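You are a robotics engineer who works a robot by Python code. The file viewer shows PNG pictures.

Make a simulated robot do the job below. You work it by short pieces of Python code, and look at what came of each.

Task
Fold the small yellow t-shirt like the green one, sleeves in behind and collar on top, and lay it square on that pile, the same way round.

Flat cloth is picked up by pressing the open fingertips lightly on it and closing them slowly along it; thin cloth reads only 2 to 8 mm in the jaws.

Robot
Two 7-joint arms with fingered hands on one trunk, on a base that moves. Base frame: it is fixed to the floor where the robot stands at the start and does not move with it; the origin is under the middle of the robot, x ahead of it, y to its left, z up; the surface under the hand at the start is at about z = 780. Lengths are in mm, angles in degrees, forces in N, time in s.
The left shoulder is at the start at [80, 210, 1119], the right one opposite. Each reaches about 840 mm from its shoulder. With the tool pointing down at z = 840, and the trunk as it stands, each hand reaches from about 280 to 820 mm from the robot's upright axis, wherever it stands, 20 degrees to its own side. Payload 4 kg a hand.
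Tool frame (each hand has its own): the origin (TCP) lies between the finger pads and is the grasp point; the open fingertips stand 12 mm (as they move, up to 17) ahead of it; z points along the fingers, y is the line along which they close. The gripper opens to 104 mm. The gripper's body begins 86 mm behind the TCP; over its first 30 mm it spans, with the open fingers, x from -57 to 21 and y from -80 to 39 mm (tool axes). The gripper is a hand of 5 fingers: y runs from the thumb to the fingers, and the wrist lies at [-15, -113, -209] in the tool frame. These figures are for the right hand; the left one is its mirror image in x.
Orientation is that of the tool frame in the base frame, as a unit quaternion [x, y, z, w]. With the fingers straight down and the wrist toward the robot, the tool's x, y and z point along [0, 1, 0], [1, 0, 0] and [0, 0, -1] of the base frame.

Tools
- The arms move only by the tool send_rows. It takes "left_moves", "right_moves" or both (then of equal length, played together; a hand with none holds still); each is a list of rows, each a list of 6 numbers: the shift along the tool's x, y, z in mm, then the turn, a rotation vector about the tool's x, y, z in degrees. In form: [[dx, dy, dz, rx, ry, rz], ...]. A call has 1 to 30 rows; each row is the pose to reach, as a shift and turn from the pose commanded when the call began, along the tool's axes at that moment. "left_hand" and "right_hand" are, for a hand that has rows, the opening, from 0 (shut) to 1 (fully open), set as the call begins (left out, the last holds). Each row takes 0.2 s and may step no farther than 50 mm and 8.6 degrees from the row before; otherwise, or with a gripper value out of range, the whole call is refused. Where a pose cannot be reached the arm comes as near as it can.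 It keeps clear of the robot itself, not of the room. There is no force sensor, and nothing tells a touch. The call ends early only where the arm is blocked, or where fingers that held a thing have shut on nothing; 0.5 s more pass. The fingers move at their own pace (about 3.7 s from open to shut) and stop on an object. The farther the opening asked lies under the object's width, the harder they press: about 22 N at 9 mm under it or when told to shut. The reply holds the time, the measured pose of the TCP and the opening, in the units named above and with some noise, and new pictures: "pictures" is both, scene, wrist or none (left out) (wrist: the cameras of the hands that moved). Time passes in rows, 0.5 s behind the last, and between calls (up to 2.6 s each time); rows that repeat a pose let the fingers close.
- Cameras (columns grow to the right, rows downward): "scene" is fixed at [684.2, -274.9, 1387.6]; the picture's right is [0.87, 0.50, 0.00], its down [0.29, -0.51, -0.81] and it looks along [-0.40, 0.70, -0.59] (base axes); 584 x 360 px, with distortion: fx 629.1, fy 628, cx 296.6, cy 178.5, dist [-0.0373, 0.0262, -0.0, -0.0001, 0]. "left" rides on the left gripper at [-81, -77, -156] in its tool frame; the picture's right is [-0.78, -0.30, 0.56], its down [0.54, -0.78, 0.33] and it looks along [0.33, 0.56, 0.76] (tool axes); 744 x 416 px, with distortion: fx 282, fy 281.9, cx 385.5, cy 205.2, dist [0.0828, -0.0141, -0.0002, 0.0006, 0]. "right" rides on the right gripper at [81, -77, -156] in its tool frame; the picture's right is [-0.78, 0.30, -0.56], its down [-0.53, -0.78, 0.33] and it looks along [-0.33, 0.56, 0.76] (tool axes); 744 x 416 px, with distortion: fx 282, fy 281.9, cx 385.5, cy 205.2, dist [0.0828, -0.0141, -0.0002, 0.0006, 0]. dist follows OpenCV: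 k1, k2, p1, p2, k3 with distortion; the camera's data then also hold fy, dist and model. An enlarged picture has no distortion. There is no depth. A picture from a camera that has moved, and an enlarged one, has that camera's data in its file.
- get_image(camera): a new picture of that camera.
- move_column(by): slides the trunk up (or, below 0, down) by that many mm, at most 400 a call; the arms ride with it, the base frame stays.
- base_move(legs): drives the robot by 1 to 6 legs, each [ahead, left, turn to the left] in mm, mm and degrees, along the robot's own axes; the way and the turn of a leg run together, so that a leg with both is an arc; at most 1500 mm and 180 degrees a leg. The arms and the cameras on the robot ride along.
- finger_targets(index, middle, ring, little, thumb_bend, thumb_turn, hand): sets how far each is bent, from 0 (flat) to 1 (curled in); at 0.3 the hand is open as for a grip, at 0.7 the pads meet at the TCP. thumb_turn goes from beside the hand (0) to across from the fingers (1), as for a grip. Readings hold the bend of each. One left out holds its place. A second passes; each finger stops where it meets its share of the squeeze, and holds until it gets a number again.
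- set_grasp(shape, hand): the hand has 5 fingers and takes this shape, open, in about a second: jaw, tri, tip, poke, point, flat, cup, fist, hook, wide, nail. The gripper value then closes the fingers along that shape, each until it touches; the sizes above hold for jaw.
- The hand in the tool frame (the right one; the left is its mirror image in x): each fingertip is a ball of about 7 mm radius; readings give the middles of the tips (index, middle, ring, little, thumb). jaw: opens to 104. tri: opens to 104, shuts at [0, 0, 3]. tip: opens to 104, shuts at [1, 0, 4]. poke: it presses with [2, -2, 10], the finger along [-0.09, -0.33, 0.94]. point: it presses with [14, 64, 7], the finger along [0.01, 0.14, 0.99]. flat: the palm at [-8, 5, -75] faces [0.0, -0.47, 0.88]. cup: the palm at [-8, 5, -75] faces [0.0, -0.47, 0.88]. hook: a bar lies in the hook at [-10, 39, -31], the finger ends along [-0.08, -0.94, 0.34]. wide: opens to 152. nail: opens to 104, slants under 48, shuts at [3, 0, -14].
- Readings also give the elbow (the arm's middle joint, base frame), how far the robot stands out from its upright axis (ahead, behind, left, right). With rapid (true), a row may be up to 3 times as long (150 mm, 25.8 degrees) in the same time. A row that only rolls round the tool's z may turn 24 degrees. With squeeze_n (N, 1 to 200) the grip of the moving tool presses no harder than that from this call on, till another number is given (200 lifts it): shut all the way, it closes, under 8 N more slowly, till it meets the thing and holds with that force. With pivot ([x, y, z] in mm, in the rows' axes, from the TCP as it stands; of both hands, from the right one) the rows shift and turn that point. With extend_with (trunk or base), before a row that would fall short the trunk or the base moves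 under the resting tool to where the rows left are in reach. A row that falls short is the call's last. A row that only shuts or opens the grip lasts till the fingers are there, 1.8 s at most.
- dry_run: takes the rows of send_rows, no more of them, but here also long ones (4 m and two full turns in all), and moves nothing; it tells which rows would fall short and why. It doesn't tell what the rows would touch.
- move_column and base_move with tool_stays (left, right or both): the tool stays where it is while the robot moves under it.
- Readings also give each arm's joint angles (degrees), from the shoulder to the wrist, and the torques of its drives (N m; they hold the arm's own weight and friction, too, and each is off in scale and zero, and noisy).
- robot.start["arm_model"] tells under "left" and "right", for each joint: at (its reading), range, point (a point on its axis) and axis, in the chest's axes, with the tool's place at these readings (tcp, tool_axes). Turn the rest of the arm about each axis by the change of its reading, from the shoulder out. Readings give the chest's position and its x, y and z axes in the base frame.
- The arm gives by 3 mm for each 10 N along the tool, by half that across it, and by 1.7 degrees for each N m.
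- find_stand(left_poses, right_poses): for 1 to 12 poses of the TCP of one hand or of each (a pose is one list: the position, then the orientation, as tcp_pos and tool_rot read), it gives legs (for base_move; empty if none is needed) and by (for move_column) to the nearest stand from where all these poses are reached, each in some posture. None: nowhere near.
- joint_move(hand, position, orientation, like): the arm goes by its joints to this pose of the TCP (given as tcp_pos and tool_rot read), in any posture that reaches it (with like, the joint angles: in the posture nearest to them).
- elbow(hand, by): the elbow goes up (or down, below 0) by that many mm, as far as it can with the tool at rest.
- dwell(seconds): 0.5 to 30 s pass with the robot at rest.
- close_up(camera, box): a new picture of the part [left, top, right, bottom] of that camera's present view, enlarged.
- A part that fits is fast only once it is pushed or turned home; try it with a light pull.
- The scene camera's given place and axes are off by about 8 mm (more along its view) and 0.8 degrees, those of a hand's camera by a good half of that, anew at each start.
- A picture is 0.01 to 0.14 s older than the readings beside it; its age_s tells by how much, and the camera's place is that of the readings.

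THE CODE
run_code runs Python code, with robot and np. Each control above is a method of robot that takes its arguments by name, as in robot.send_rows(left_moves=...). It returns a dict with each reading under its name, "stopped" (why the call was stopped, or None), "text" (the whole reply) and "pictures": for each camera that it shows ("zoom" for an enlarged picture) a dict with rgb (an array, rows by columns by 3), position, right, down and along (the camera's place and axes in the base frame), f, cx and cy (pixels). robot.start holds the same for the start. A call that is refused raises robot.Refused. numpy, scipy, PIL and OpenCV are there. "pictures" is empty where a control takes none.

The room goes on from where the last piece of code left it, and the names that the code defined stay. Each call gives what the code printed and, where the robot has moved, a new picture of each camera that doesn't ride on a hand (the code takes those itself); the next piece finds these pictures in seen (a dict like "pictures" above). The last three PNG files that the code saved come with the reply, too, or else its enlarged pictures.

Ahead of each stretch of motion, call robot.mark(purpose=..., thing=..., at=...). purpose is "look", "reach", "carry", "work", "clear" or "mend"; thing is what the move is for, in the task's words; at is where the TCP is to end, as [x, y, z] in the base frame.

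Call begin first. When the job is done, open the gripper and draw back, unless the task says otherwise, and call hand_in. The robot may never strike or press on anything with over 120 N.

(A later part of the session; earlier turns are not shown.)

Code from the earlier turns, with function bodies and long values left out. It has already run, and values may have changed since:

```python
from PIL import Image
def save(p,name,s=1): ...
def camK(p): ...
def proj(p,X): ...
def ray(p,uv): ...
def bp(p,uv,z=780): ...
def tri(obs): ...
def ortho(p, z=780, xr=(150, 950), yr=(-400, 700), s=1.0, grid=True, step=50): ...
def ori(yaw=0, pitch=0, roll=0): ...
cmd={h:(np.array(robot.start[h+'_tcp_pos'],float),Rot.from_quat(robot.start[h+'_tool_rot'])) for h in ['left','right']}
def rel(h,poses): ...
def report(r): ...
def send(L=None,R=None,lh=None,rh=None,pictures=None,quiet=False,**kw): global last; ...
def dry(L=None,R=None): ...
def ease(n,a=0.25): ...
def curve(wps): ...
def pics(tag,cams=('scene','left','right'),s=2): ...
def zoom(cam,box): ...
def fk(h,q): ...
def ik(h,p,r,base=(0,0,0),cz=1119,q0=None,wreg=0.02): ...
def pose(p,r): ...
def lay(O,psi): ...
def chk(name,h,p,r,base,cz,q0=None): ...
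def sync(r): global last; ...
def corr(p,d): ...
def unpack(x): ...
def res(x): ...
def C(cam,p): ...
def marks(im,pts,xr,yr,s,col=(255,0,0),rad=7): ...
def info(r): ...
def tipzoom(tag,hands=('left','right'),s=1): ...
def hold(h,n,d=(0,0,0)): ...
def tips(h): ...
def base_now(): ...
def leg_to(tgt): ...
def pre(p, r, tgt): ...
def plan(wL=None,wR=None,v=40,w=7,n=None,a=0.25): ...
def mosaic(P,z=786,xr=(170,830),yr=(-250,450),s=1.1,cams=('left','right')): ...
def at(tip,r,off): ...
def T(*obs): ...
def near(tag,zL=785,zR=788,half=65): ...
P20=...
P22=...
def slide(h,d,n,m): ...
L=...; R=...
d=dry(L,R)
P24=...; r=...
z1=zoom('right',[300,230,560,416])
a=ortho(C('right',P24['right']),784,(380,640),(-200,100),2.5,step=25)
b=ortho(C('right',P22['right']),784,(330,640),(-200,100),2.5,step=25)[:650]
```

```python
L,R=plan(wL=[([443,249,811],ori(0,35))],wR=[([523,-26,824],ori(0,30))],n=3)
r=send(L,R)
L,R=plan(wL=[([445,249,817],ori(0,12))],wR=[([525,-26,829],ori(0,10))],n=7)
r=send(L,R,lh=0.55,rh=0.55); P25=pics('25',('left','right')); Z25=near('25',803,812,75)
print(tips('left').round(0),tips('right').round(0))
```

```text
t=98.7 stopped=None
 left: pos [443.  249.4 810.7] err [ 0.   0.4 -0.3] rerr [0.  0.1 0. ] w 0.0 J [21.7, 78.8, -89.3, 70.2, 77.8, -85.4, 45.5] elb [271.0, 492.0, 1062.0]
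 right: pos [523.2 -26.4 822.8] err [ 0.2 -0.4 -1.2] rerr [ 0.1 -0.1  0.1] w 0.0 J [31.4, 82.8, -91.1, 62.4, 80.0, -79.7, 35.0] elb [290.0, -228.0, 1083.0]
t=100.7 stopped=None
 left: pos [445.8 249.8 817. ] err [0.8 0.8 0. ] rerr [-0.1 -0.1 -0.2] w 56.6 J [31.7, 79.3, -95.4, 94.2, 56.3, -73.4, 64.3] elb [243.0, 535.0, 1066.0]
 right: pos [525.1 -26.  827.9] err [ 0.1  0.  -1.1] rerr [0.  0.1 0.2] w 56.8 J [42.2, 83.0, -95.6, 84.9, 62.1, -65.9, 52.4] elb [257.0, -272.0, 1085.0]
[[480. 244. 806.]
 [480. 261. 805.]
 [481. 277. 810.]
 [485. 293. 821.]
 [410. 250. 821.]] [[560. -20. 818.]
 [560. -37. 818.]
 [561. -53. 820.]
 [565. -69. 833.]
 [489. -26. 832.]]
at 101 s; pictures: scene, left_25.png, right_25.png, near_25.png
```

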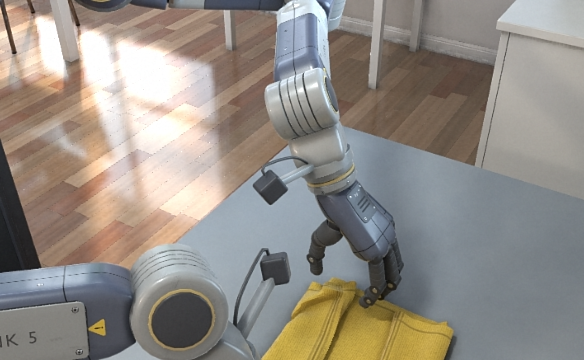

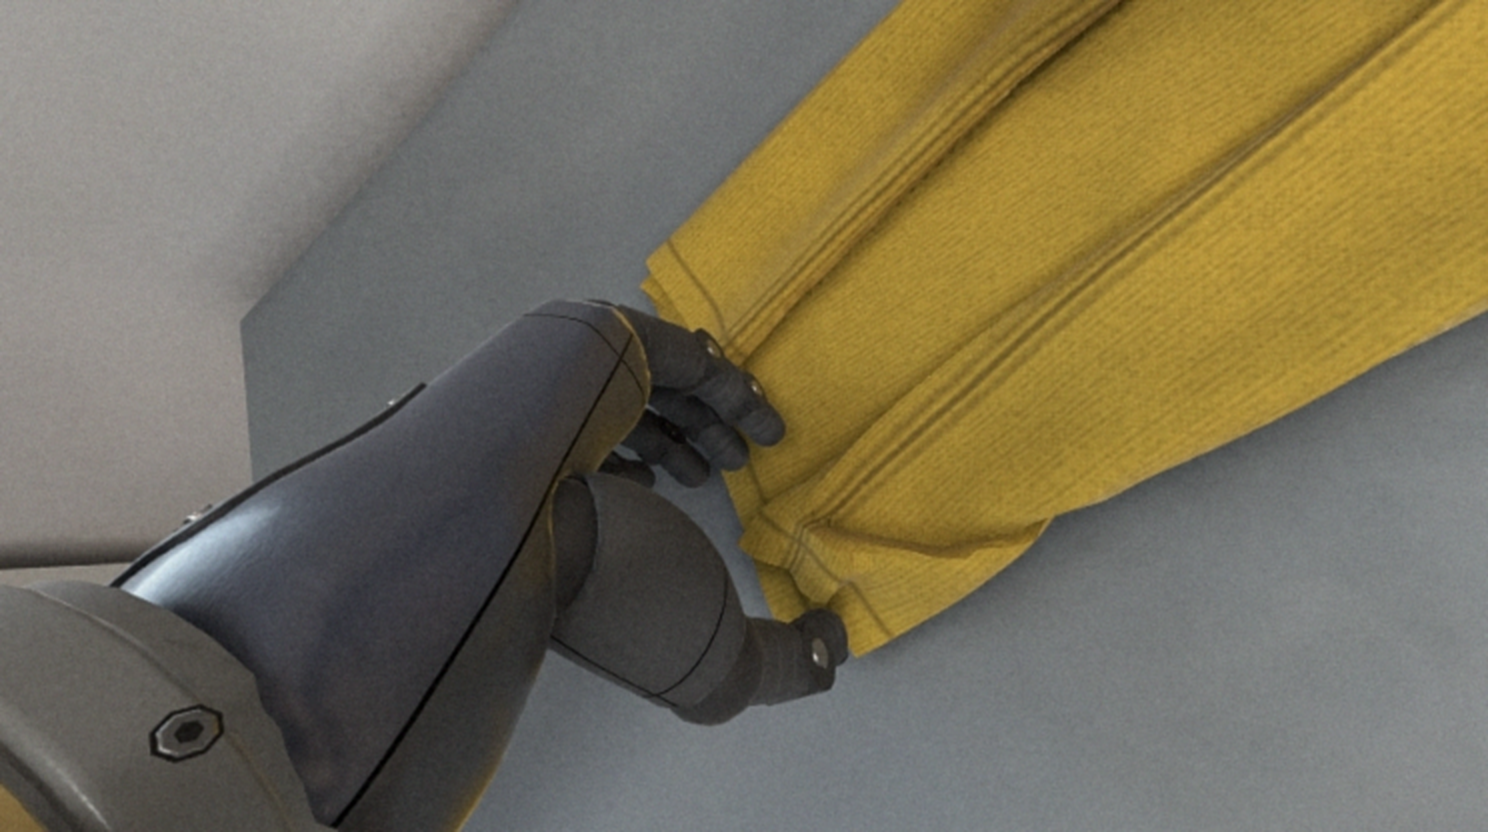

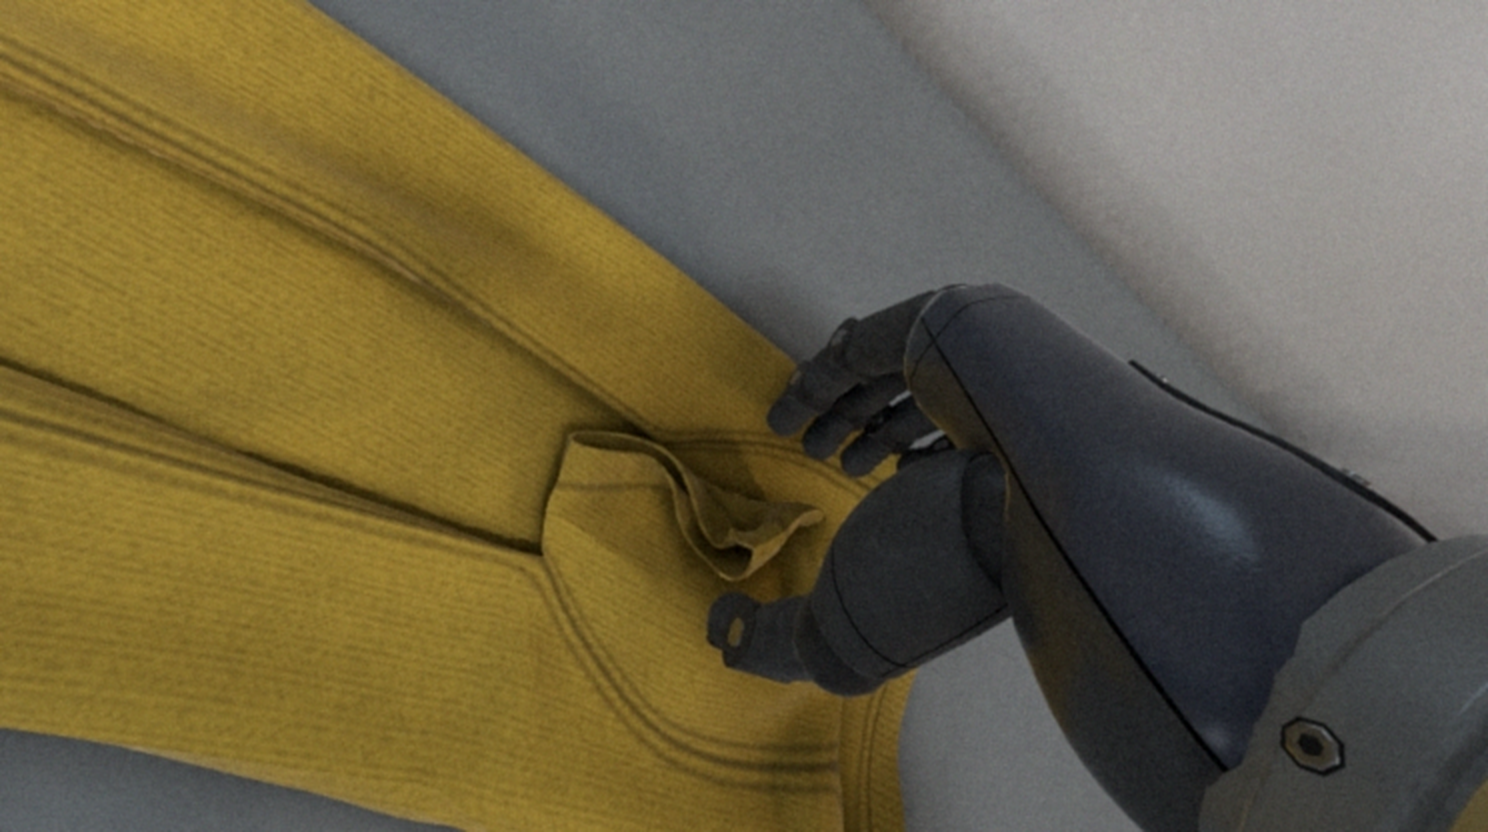

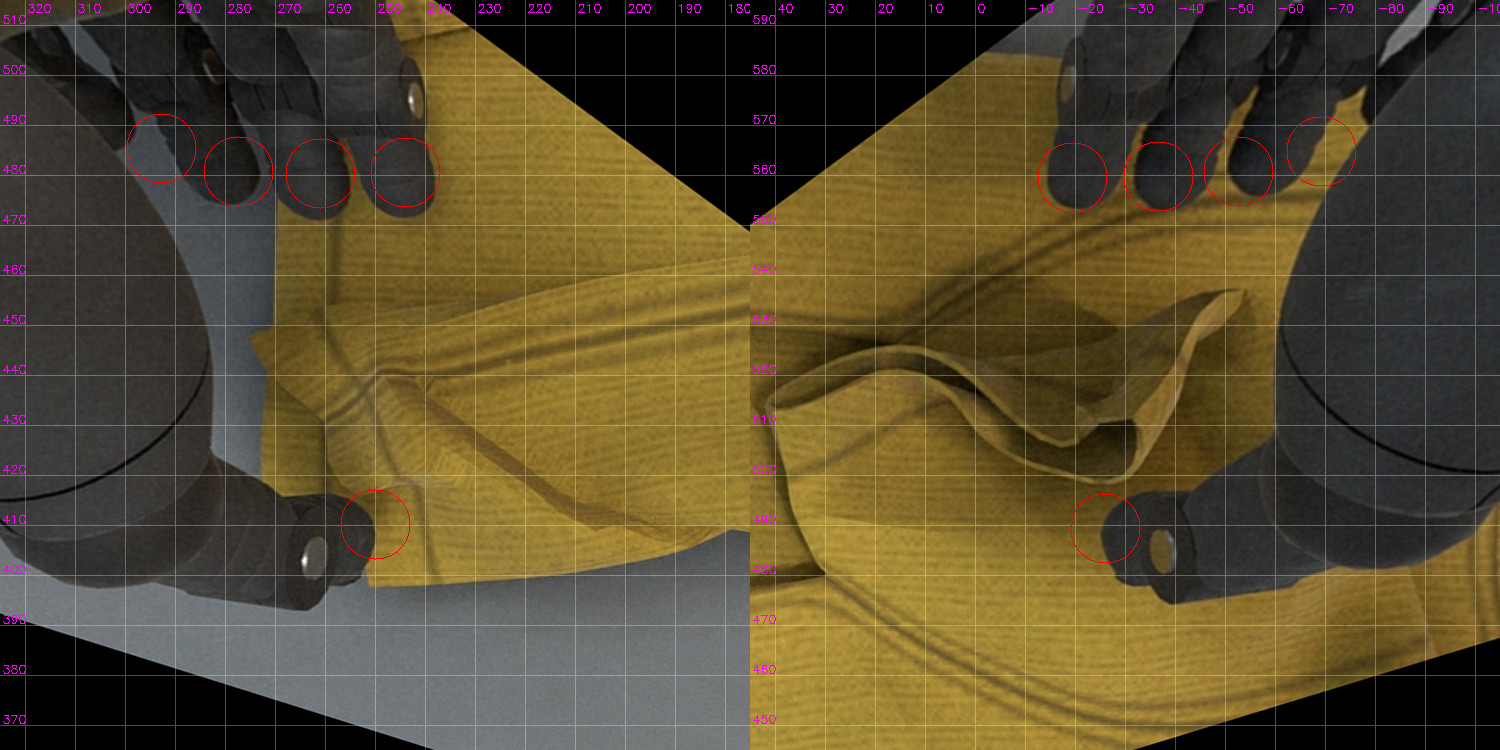

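```python
oT=[0,-36,3]
wl=[at([388,236,814],ori(0,-2),oT),at([387,234,801],ori(0,-10),oT),at([410,236,803],ori(0,-14),oT),at([440,240,805],ori(0,-14),oT),at([482,244,802],ori(0,-14),oT)]
wr=[at([484,-22,826],ori(0,-2),oT),at([490,-21,821],ori(0,-10),oT),at([515,-21,822],ori(0,-14),oT),at([542,-21,817],ori(0,-14),oT),at([575,-21,815],ori(0,-14),oT)]
L,R=plan(wL=wl,wR=wr,v=18,w=8)
print(len(L)); d=dry(L,R)
if 'every row is in reach' in d['text']:
    r=send(L,R)
    robot.mark(purpose='reach',thing='yellow t-shirt: hem',at=[500,240,795])
    L,R=plan(wL=[([520,255,870],ori(-5,-10)),([450,330,980],ori(-30,4))],wR=[([600,-28,880],ori(4,-10)),([470,-110,1000],ori(30,6))],v=44,w=8)
    d=dry(L,R)
    if 'every row is in reach' in d['text']:
        r=send(L,R); P26=pics('26',('scene','left','right'))
        Image.fromarray(mosaic(P26,z=793,xr=(350,650),yr=(-200,320),s=1.45)).save('o10.png')
```

```text
11
every row is in reach
left fingertips at the last pose, as now bent (base frame): [[553.0, 239.0, 818.0], [553.0, 256.0, 818.0], [552.0, 272.0, 822.0], [551.0, 288.0, 834.0], [483.0, 245.0, 802.0]]
right fingertips at the last pose, as now bent (base frame): [[645.0, -16.0, 831.0], [645.0, -33.0, 831.0], [645.0, -49.0, 834.0], [643.0, -65.0, 847.0], [575.0, -22.0, 814.0]]
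t=103.3 stopped=None
 left: pos [516.5 244.4 813.2] err [ 0.3  0.4 -0.4] rerr [-0.1  0.3 -0. ] w 56.6 J [31.7, 75.1, -103.8, 95.0, 21.7, -62.0, 82.7] elb [240.0, 532.0, 1048.0]
 right: pos [609.2 -20.8 826.3] err [-0.   0.2 -0.3] rerr [-0.   0.   0.1] w 56.8 J [40.9, 77.2, -99.6, 82.1, 30.5, -49.8, 69.1] elb [257.0, -265.0, 1057.0]
every row is in reach
left fingertips at the last pose, as now bent (base frame): [[478.0, 308.0, 973.0], [487.0, 323.0, 973.0], [495.0, 336.0, 977.0], [506.0, 349.0, 989.0], [419.0, 349.0, 979.0]]
right fingertips at the last pose, as now bent (base frame): [[498.0, -88.0, 992.0], [506.0, -102.0, 992.0], [515.0, -116.0, 995.0], [525.0, -128.0, 1008.0], [439.0, -129.0, 1000.0]]
t=105.6 stopped=None
 left: pos [450.4 331.2 979.7] err [ 0.4  1.2 -0.3] rerr [ 0.  -0.1 -0.1] w 56.6 J [53.1, 99.2, -81.9, 96.9, 93.1, -64.5, 12.8] elb [160.0, 607.0, 1165.0]
 right: pos [ 470.  -109.8  999.1] err [ 0.   0.2 -0.9] rerr [ 0.  -0.   0.2] w 56.8 J [66.0, 100.0, -78.6, 92.8, 99.5, -69.6, 2.0] elb [156.0, -342.0, 1168.0]
at 106 s; pictures: scene, left_26.png, right_26.png, o10.png
```

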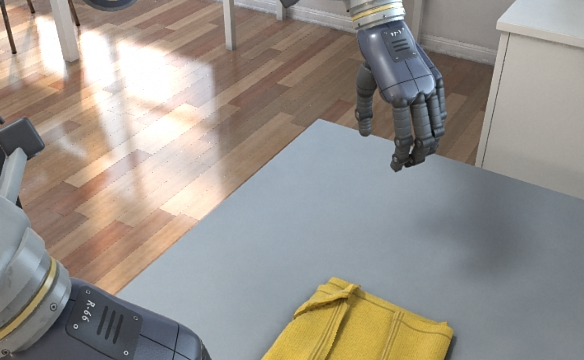

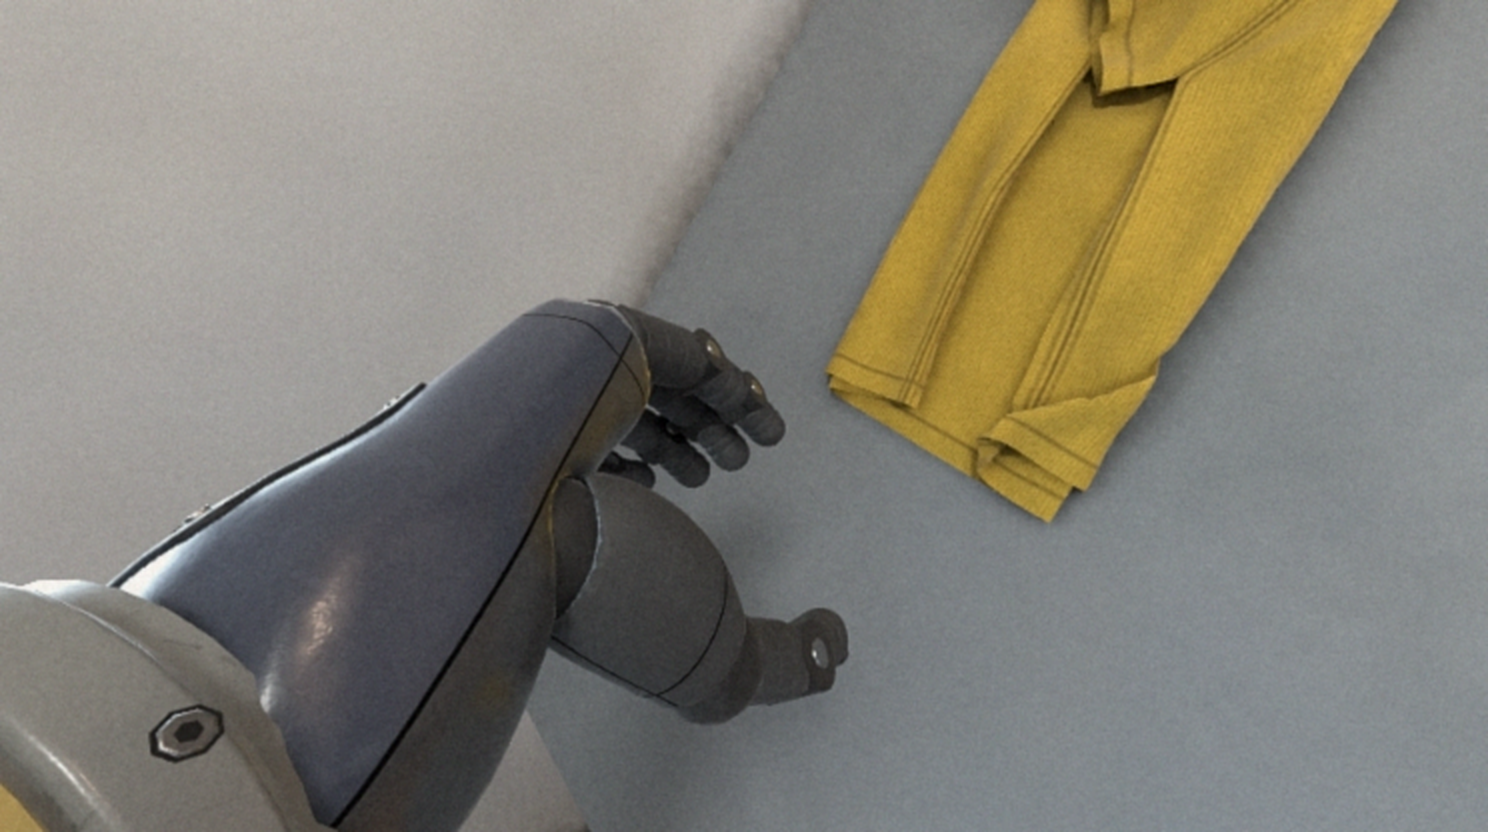

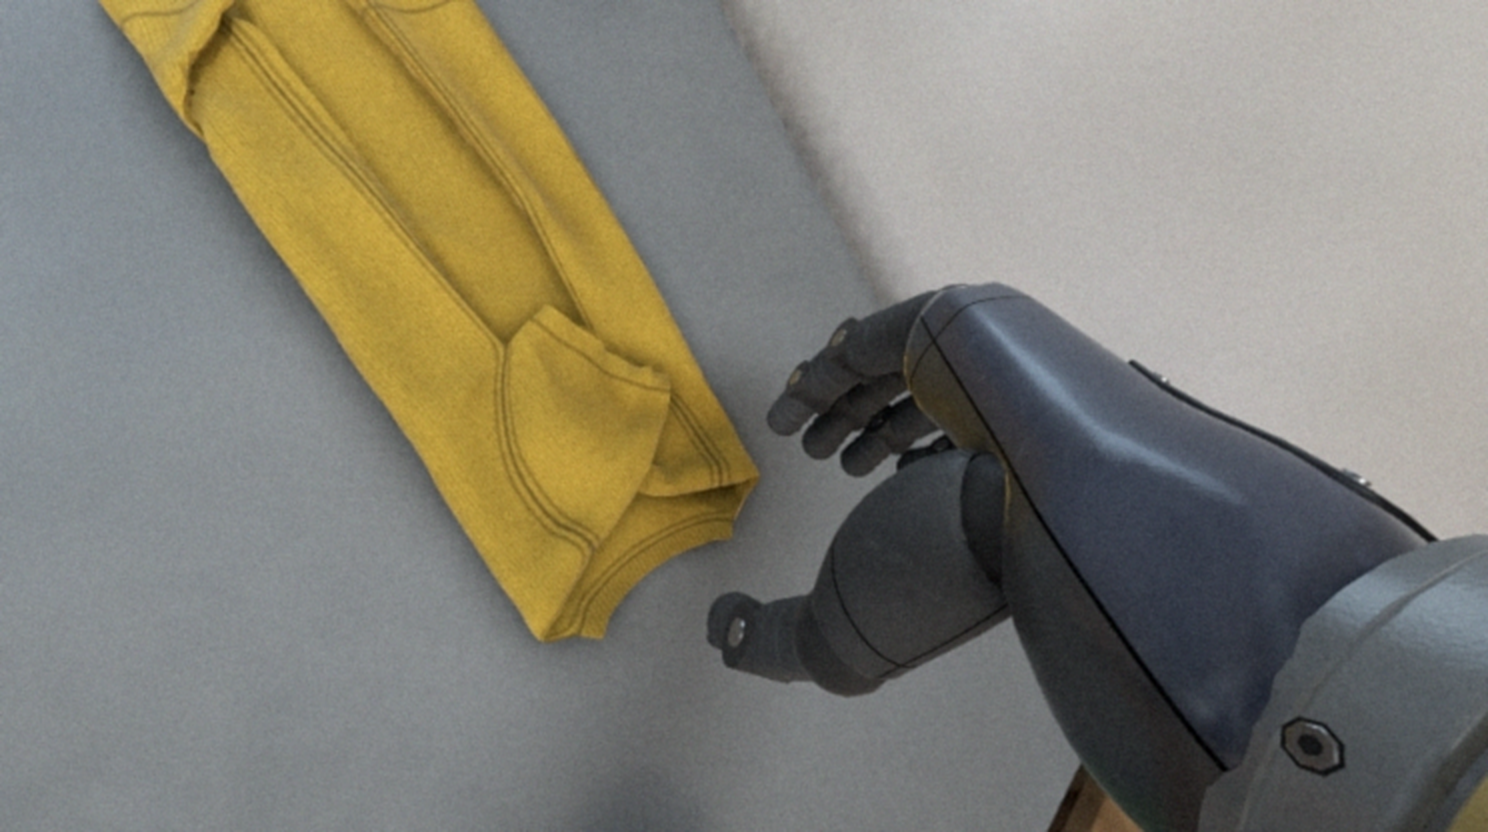

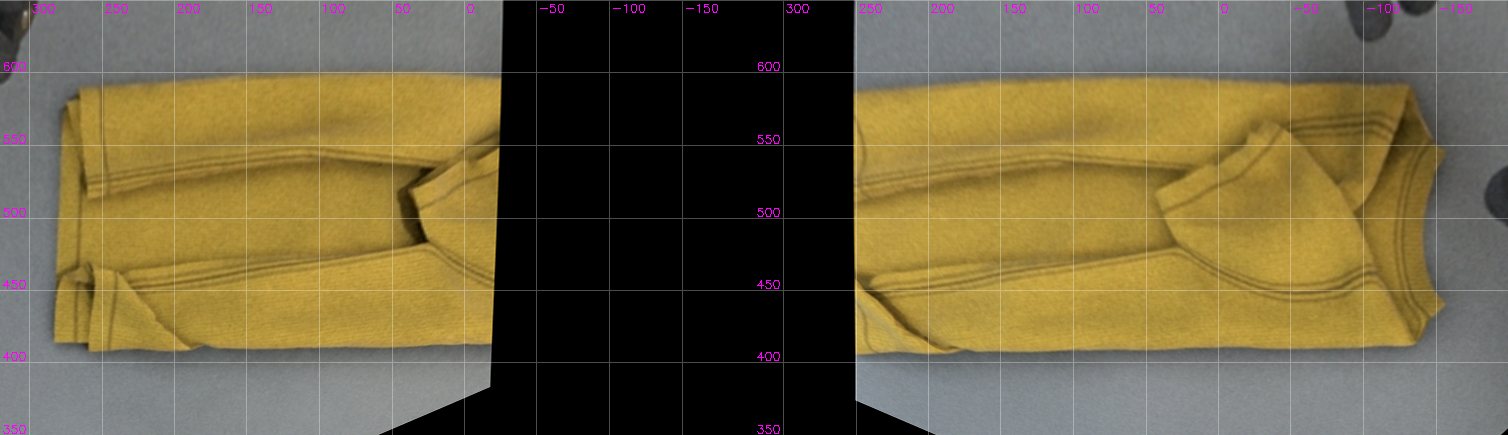

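```python
def vdry(tgt,wL,wR):
    L=[pre(p,r,tgt) for p,r in wL]; R=[pre(p,r,tgt) for p,r in wR]
    d=robot.dry_run(left_moves=rel('left',L),right_moves=rel('right',R)); print(d['text'].split('left fingertips')[0])
for T3 in [(30,-50,25),(30,0,20)]:
    print(T3)
    wL=[([443,258,880],ori(-85)),([443,258,792],ori(-85)),([443,60,985],ori(-85,10)),([443,-105,830],ori(-85,28))]
    wR=[([560,255,880],ori(85)),([560,255,792],ori(85)),([560,60,985],ori(85,-12)),([560,-105,830],ori(85,-30))]
    vdry(T3,wL,wR)
    for sp in (25,35):
        wL=[([430,120,930],ori(0)),([440,50,900],ori(90-sp)),([440,50,795],ori(90-sp)),([440,0,1040],ori(90-sp,-30))]
        wR=[([600,-50,930],ori(90)),([568,50,900],ori(90+sp)),([568,50,795],ori(90+sp)),([568,0,1040],ori(90+sp,-30))]
        vdry(T3,wL,wR)
        chk('pick','left',[440,50,795],ori(90-sp),T3,1120,[0,85,-110,95,60,-98,140]); chk('pick','right',[568,50,795],ori(90+sp),T3,1120,[50,64,-50,60,90,-80,-90])
```

```text
(30, -50, 25)
every row is in reach

left hand would fall short: row 4 (row 4: the arm would meet the robot's body; short by 94.0 mm and 12.0 degrees; another posture of the arm reaches the last pose; with extend_with the robot looks for a place from which the rows are in reach)

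pick           l [440  50 795] [ -18.   86. -109.   78.   65.  -98.  139.] err 0.0 marg 17 elb [ 310.  228. 1106.]
pick           r [568  50 795] [ 38.  64. -76.  66.  95. -77. -69.] err 0.0 marg 38 elb [ 449. -287.  986.]
left hand would fall short: row 4 (row 4: the arm would meet the robot's body; short by 76.0 mm and 9.0 degrees; another posture of the arm reaches the last pose; with extend_with the robot looks for a place from which the rows are in reach)

pick           l [440  50 795] [ -15.   84. -107.   83.   58.  -97.  132.] err 0.0 marg 18 elb [ 305.  246. 1096.]
pick           r [568  50 795] [ 34.  67. -77.  60. 100. -81. -80.] err 0.0 marg 34 elb [ 460. -271.  999.]
(30, 0, 20)
every row is in reach

left hand would fall short: row 4 (row 4: the arm would meet the robot's body; short by 107.0 mm and 14.0 degrees; another posture of the arm reaches the last pose; with extend_with the robot looks for a place from which the rows are in reach)

pick           l [440  50 795] [ -22.   87. -111.   74.   71.  -99.  144.] err 0.0 marg 16 elb [ 334.  231. 1112.]
pick           r [568  50 795] [ 38.  65. -77.  65.  98. -79. -73.] err 0.0 marg 36 elb [ 430. -271.  992.]
left hand would fall short: row 4 (row 4: the arm would meet the robot's body; short by 92.0 mm and 12.0 degrees; another posture of the arm reaches the last pose; with extend_with the robot looks for a place from which the rows are in reach)

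pick           l [440  50 795] [ -19.   85. -109.   80.   63.  -98.  138.] err 0.0 marg 17 elb [ 333.  248. 1104.]
pick           r [568  50 795] [ 34.  68. -78.  60. 102. -83. -84.] err 0.0 marg 32 elb [ 441. -255. 1004.]
at 106 s; pictures: scene
```

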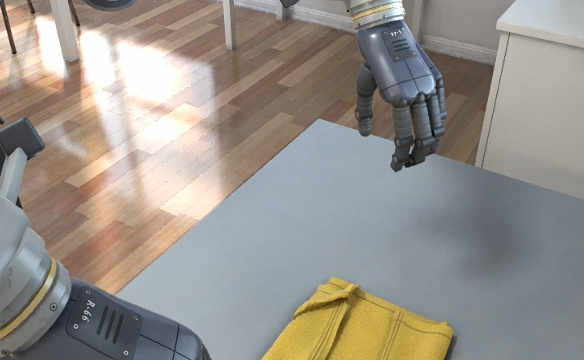

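```python
def pair(c,th,half,sp,pitch,roll=0):
    c=np.array(c,float); vv=np.array([-np.sin(np.radians(th)),np.cos(np.radians(th)),0])
    return (c+half*vv,ori(th-sp,pitch,-roll)),(c-half*vv,ori(th+sp,pitch,roll))
T3=(30,-50,25)
for sp in (25,30):
    seq=[pair([503,50,900],90,62,sp,0),pair([503,50,795],90,62,sp,0),pair([503,10,920],85,62,sp,-5),pair([510,-30,1030],70,62,sp,-12),pair([520,40,1080],25,62,sp,-30)]
    wL=[([430,120,930],ori(0))]+[s[0] for s in seq]; wR=[([600,-50,930],ori(90))]+[s[1] for s in seq]
    vdry(T3,wL,wR)
for T4 in [(-250,-368,0),(-200,-368,0),(-150,-368,0)]:
  for sp in (25,):
    seq=[pair([420,-368,1080],2,62,sp,-30),pair([400,-368,1030],2,62,sp,-30),pair([280,-368,950],2,62,sp,-38),pair([232,-368,850],2,62,sp,-45),pair([190,-368,850],2,62,sp,-45)]
    print(T4); vdry(T4,[s[0] for s in seq],[s[1] for s in seq])
    chk('end','left',*seq[3][0],T4,1120,[60,50,-100,110,0,-60,60]); chk('end','right',*seq[3][1],T4,1120,[60,50,-100,110,0,-60,60])
```

```text
every row is in reach

every row is in reach

(-250, -368, 0)
every row is in reach

end            l [ 230. -306.  850.] [  69.   50. -125.  116.  -46.  -40.   91.] err 0.0 marg 22 elb [-99.  70. 937.]
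end            r [ 234. -430.  850.] [  71.   50. -123.  114.  -44.  -31.   89.] err 0.0 marg 24 elb [-110. -808.  936.]
(-200, -368, 0)
every row is in reach

end            l [ 230. -306.  850.] [  67.   57. -137.  122.  -54.  -53.  100.] err 0.0 marg 10 elb [-33.  87. 970.]
end            r [ 234. -430.  850.] [  71.   58. -135.  121.  -55.  -44.  102.] err 0.0 marg 12 elb [ -46. -830.  974.]
(-150, -368, 0)
every row is in reach

end            l [ 230. -306.  850.] [  65.   60. -147.  128.  -58.  -65.  103.] err 5.4 marg 0 elb [ 35.  89. 985.]
end            r [ 234. -430.  850.] [  74.   59. -147.  127.  -63.  -51.  103.] err 0.8 marg 0 elb [  -8. -837.  981.]
at 106 s; pictures: scene
```

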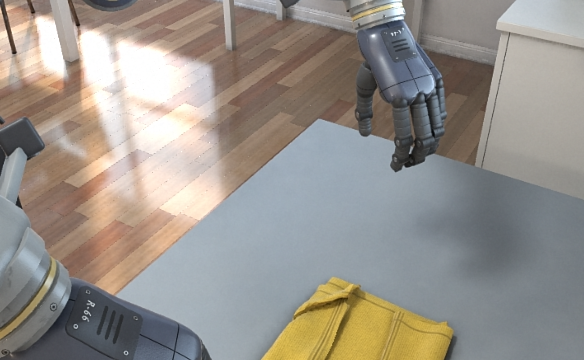

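```python
r=robot.base_move(legs=[leg_to(T3)]); sync(r); report(r); print(r['robot x, y, heading'])
L,R=plan(wL=[([437,247,845],ori(-88,0))],wR=[([556,245,845],ori(88,0))],v=46,w=8)
print(len(R)); d=dry(L,R)
if 'every row is in reach' in d['text']:
    r=send(L,R,lh=0.37,rh=0.37); P27=pics('27',('left','right')); Z27=near('27',790,790)
```

```text
t=109.4 stopped=None
 left: pos [424.8 320.3 979.3] err [0. 0. 0.] rerr [0. 0. 0.] w 56.6 J [52.1, 94.6, -77.7, 96.8, 88.9, -69.3, 12.9] elb [57.0, 469.0, 1139.0]
 right: pos [609.1 -81.  998.9] err [0. 0. 0.] rerr [0. 0. 0.] w 56.8 J [64.5, 94.7, -73.4, 92.6, 94.1, -75.3, 2.7] elb [412.0, -410.0, 1139.0]
[33.1, -52.1, 25.2]
12
every row is in reach
left fingertips at the last pose, as now bent (base frame): [[432.0, 211.0, 842.0], [449.0, 212.0, 842.0], [465.0, 213.0, 846.0], [481.0, 211.0, 858.0], [435.0, 284.0, 843.0]]
right fingertips at the last pose, as now bent (base frame): [[551.0, 281.0, 841.0], [568.0, 281.0, 841.0], [584.0, 280.0, 844.0], [600.0, 282.0, 857.0], [554.0, 209.0, 842.0]]
t=112.8 stopped=None
 left: pos [436.5 247.8 845.1] err [-0.5  0.8  0.1] rerr [-0.1 -0.   0.1] w 38.4 J [31.4, 73.9, -79.7, 67.6, 107.5, -85.9, -79.6] elb [151.0, 424.0, 1034.0]
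 right: pos [555.9 245.5 845.7] err [-0.1  0.5  0.7] rerr [-0.1 -0.2 -0.2] w 39.6 J [12.4, 77.4, -82.2, 58.3, 87.5, -54.7, -21.3] elb [481.0, -160.0, 1052.0]
at 113 s; pictures: scene, left_27.png, right_27.png, near_27.png
```

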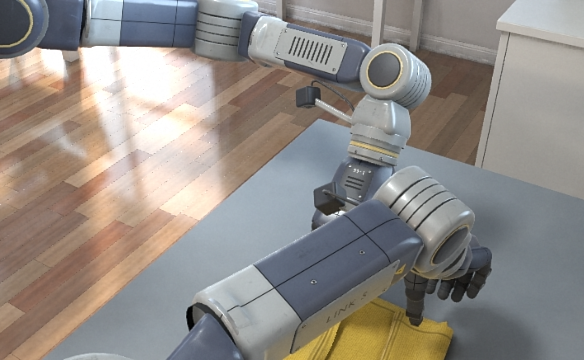

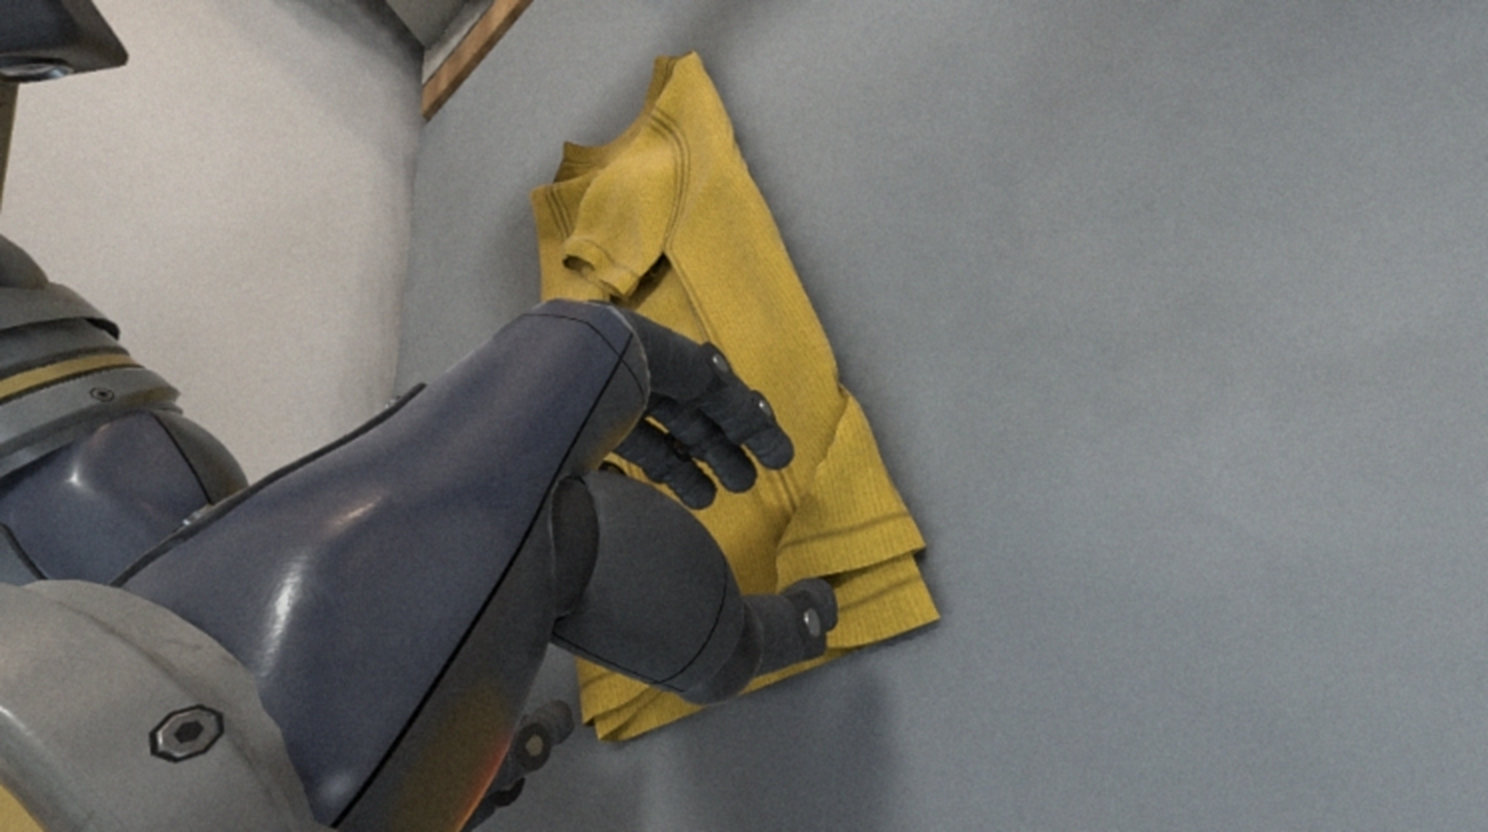

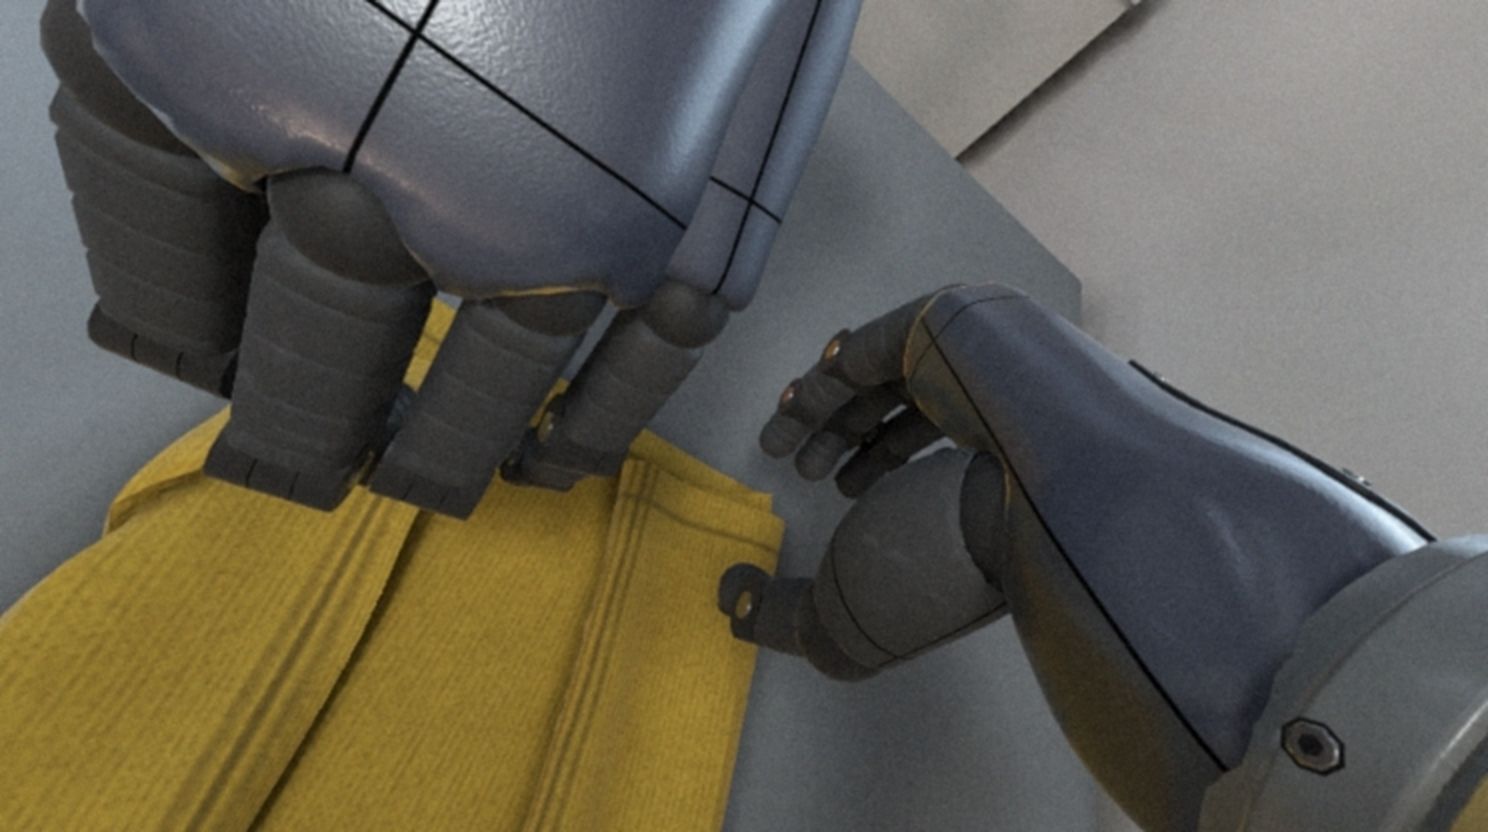

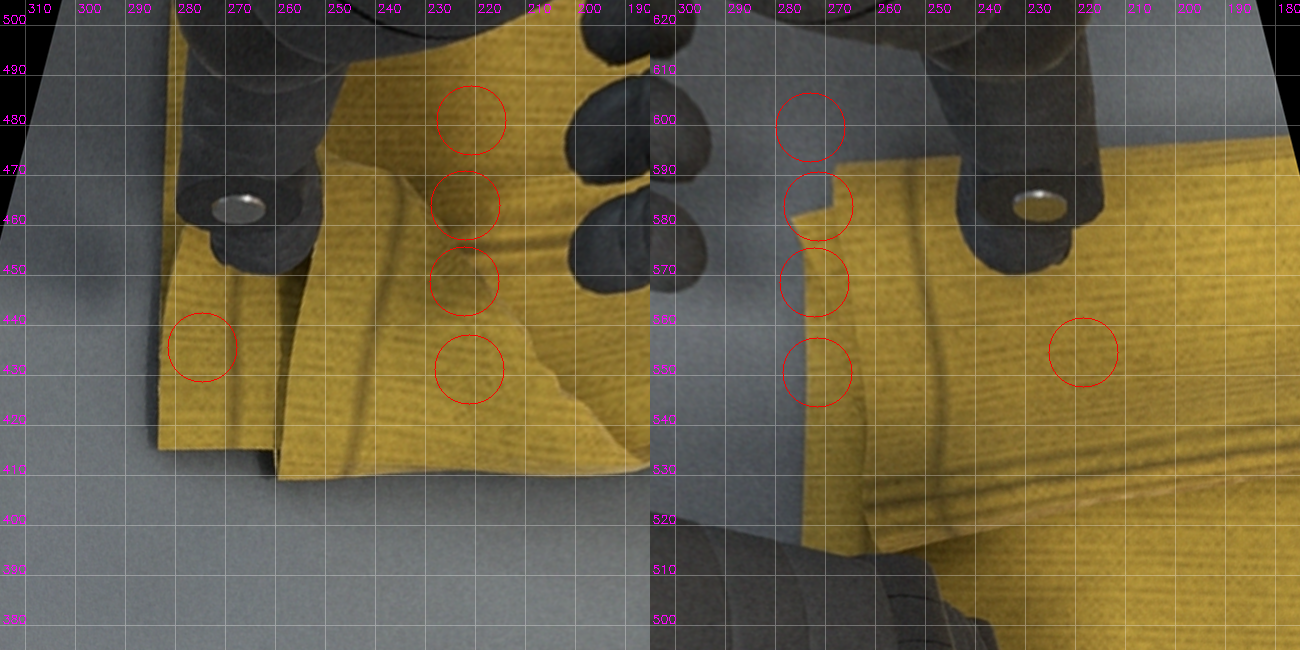

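```python
L,R=plan(wL=[([437.5,245.5,792.5],ori(-88,0))],wR=[([556,240,792],ori(88,0))],v=18)
r=send(L,R); tipzoom('a')
r=send(slide('left',(0,-16,-0.5),6.5,7),slide('right',(0,-16,-0.5),6.5,7),lh=0,rh=0)
info(r); tipzoom('b')
```

```text
t=114.0 stopped=None
 left: pos [437.  244.9 796.3] err [-0.5 -0.6  3.8] rerr [-0.3 -0.2  0.2] w 38.4 J [30.8, 69.6, -83.1, 64.6, 105.7, -81.7, -84.1] elb [150.0, 417.0, 1014.0]
 right: pos [556.2 240.7 795.5] err [0.2 0.7 3.5] rerr [ 0.2 -0.5 -0.2] w 39.8 J [12.5, 72.6, -84.9, 56.0, 87.1, -49.4, -24.7] elb [475.0, -162.0, 1029.0]
t=116.0 stopped=None
 left: pos [437.6 228.4 797.1] err [ 0.1 -1.1  5.1] rerr [-0.3 -0.2  0.1] w 0.0 J [29.7, 69.2, -83.0, 66.2, 105.0, -80.6, -81.8] elb [154.0, 414.0, 1011.0]
 right: pos [555.9 225.7 796.4] err [-0.1  1.7  4.9] rerr [ 0.2 -0.5 -0.2] w 0.0 J [15.6, 72.1, -85.2, 59.4, 86.2, -49.8, -24.3] elb [476.0, -177.0, 1026.0]
left [0.7, 0.7, 0.71, 0.72, 0.7, 1.0] [[-6.0, 3.9, 4.0], [11.2, 4.0, 5.3], [26.8, 0.4, 0.3], [43.0, 2.0, -12.1], [1.3, -12.0, 5.2]] [0.99, 8.58, 0.8, 1.19, -0.5, 0.19, -0.24]
right [0.67, 0.7, 0.7, 0.72, 0.69, 1.0] [[6.5, 5.9, 5.8], [-10.9, 7.3, 4.0], [-27.0, 5.2, -0.2], [-43.6, 2.2, -11.8], [-0.7, -12.0, 4.7]] [0.41, 16.83, 2.66, 0.73, -0.26, -0.3, -0.21]
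at 116 s; pictures: scene, tip_a.png, tip_b.png
```

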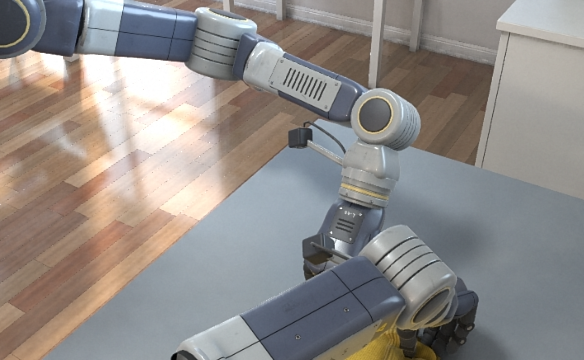

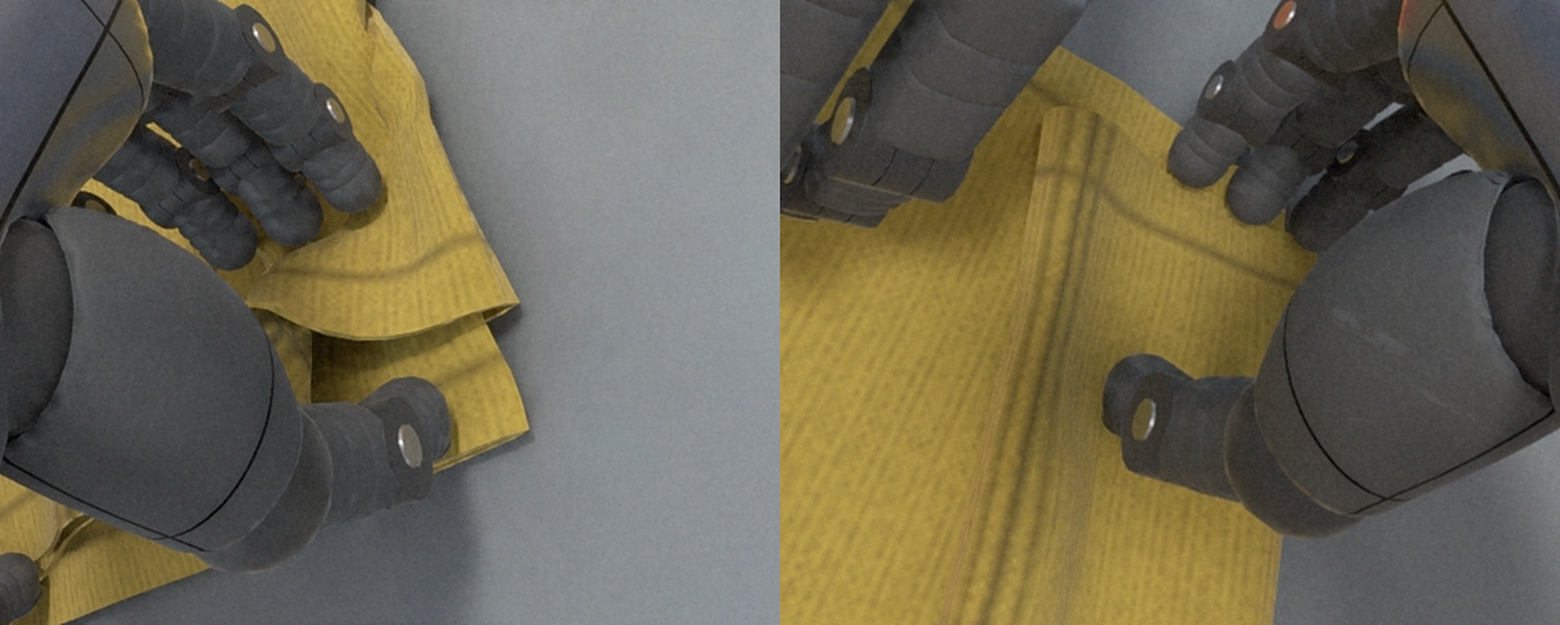

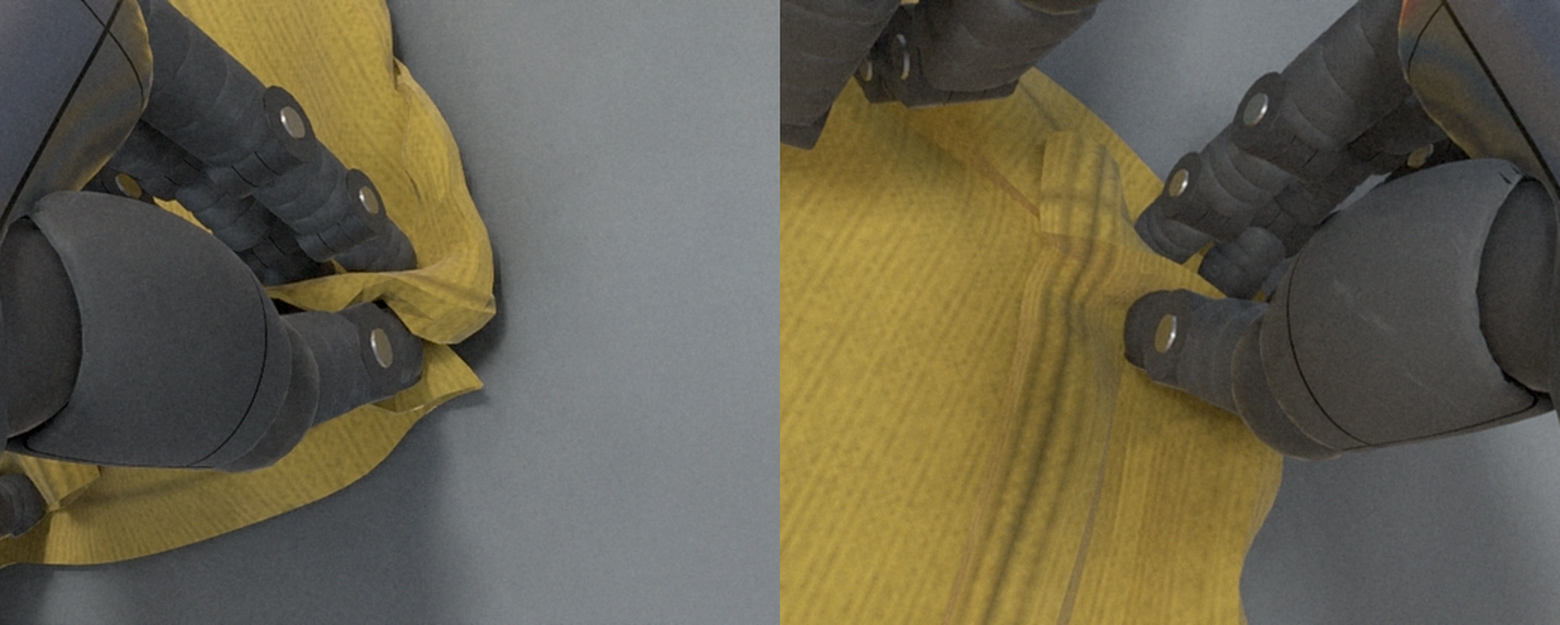

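```python
robot.mark(purpose='work',thing='yellow t-shirt: fold the hem up to the shoulders',at=[560,-72,838])
L,R=plan(wL=[([438,215,845],ori(-88,1)),([439,165,905],ori(-88,4)),([440,110,928],ori(-88,7))],
         wR=[([557,211,845],ori(88,-2)),([559,162,902],ori(88,-6)),([560,108,924],ori(88,-10))],v=30,a=0.2)
print(len(R)); d=dry(L,R)
if 'every row is in reach' in d['text']:
    r=send(L,R); P28=pics('28',('left','right'))
```

```text
8
every row is in reach
left fingertips at the last pose, as now bent (base frame): [[431.0, 108.0, 924.0], [451.0, 109.0, 924.0], [466.0, 112.0, 929.0], [482.0, 109.0, 940.0], [439.0, 121.0, 926.0]]
right fingertips at the last pose, as now bent (base frame): [[554.0, 114.0, 920.0], [571.0, 114.0, 921.0], [587.0, 108.0, 923.0], [603.0, 107.0, 937.0], [559.0, 98.0, 919.0]]
t=119.4 stopped=None
 left: pos [439.  110.7 928.3] err [-1.   0.7  0.3] rerr [-0.3 -0.  -0. ] w 0.0 J [16.3, 85.8, -78.1, 78.7, 107.1, -81.8, -51.8] elb [221.0, 387.0, 1093.0]
 right: pos [559.5 108.1 923.9] err [-0.5  0.1 -0.1] rerr [-0.1  0.1  0. ] w 0.0 J [43.6, 77.1, -77.2, 86.6, 95.1, -58.4, -26.1] elb [463.0, -316.0, 1047.0]
at 119 s; pictures: scene, left_28.png, right_28.png
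```

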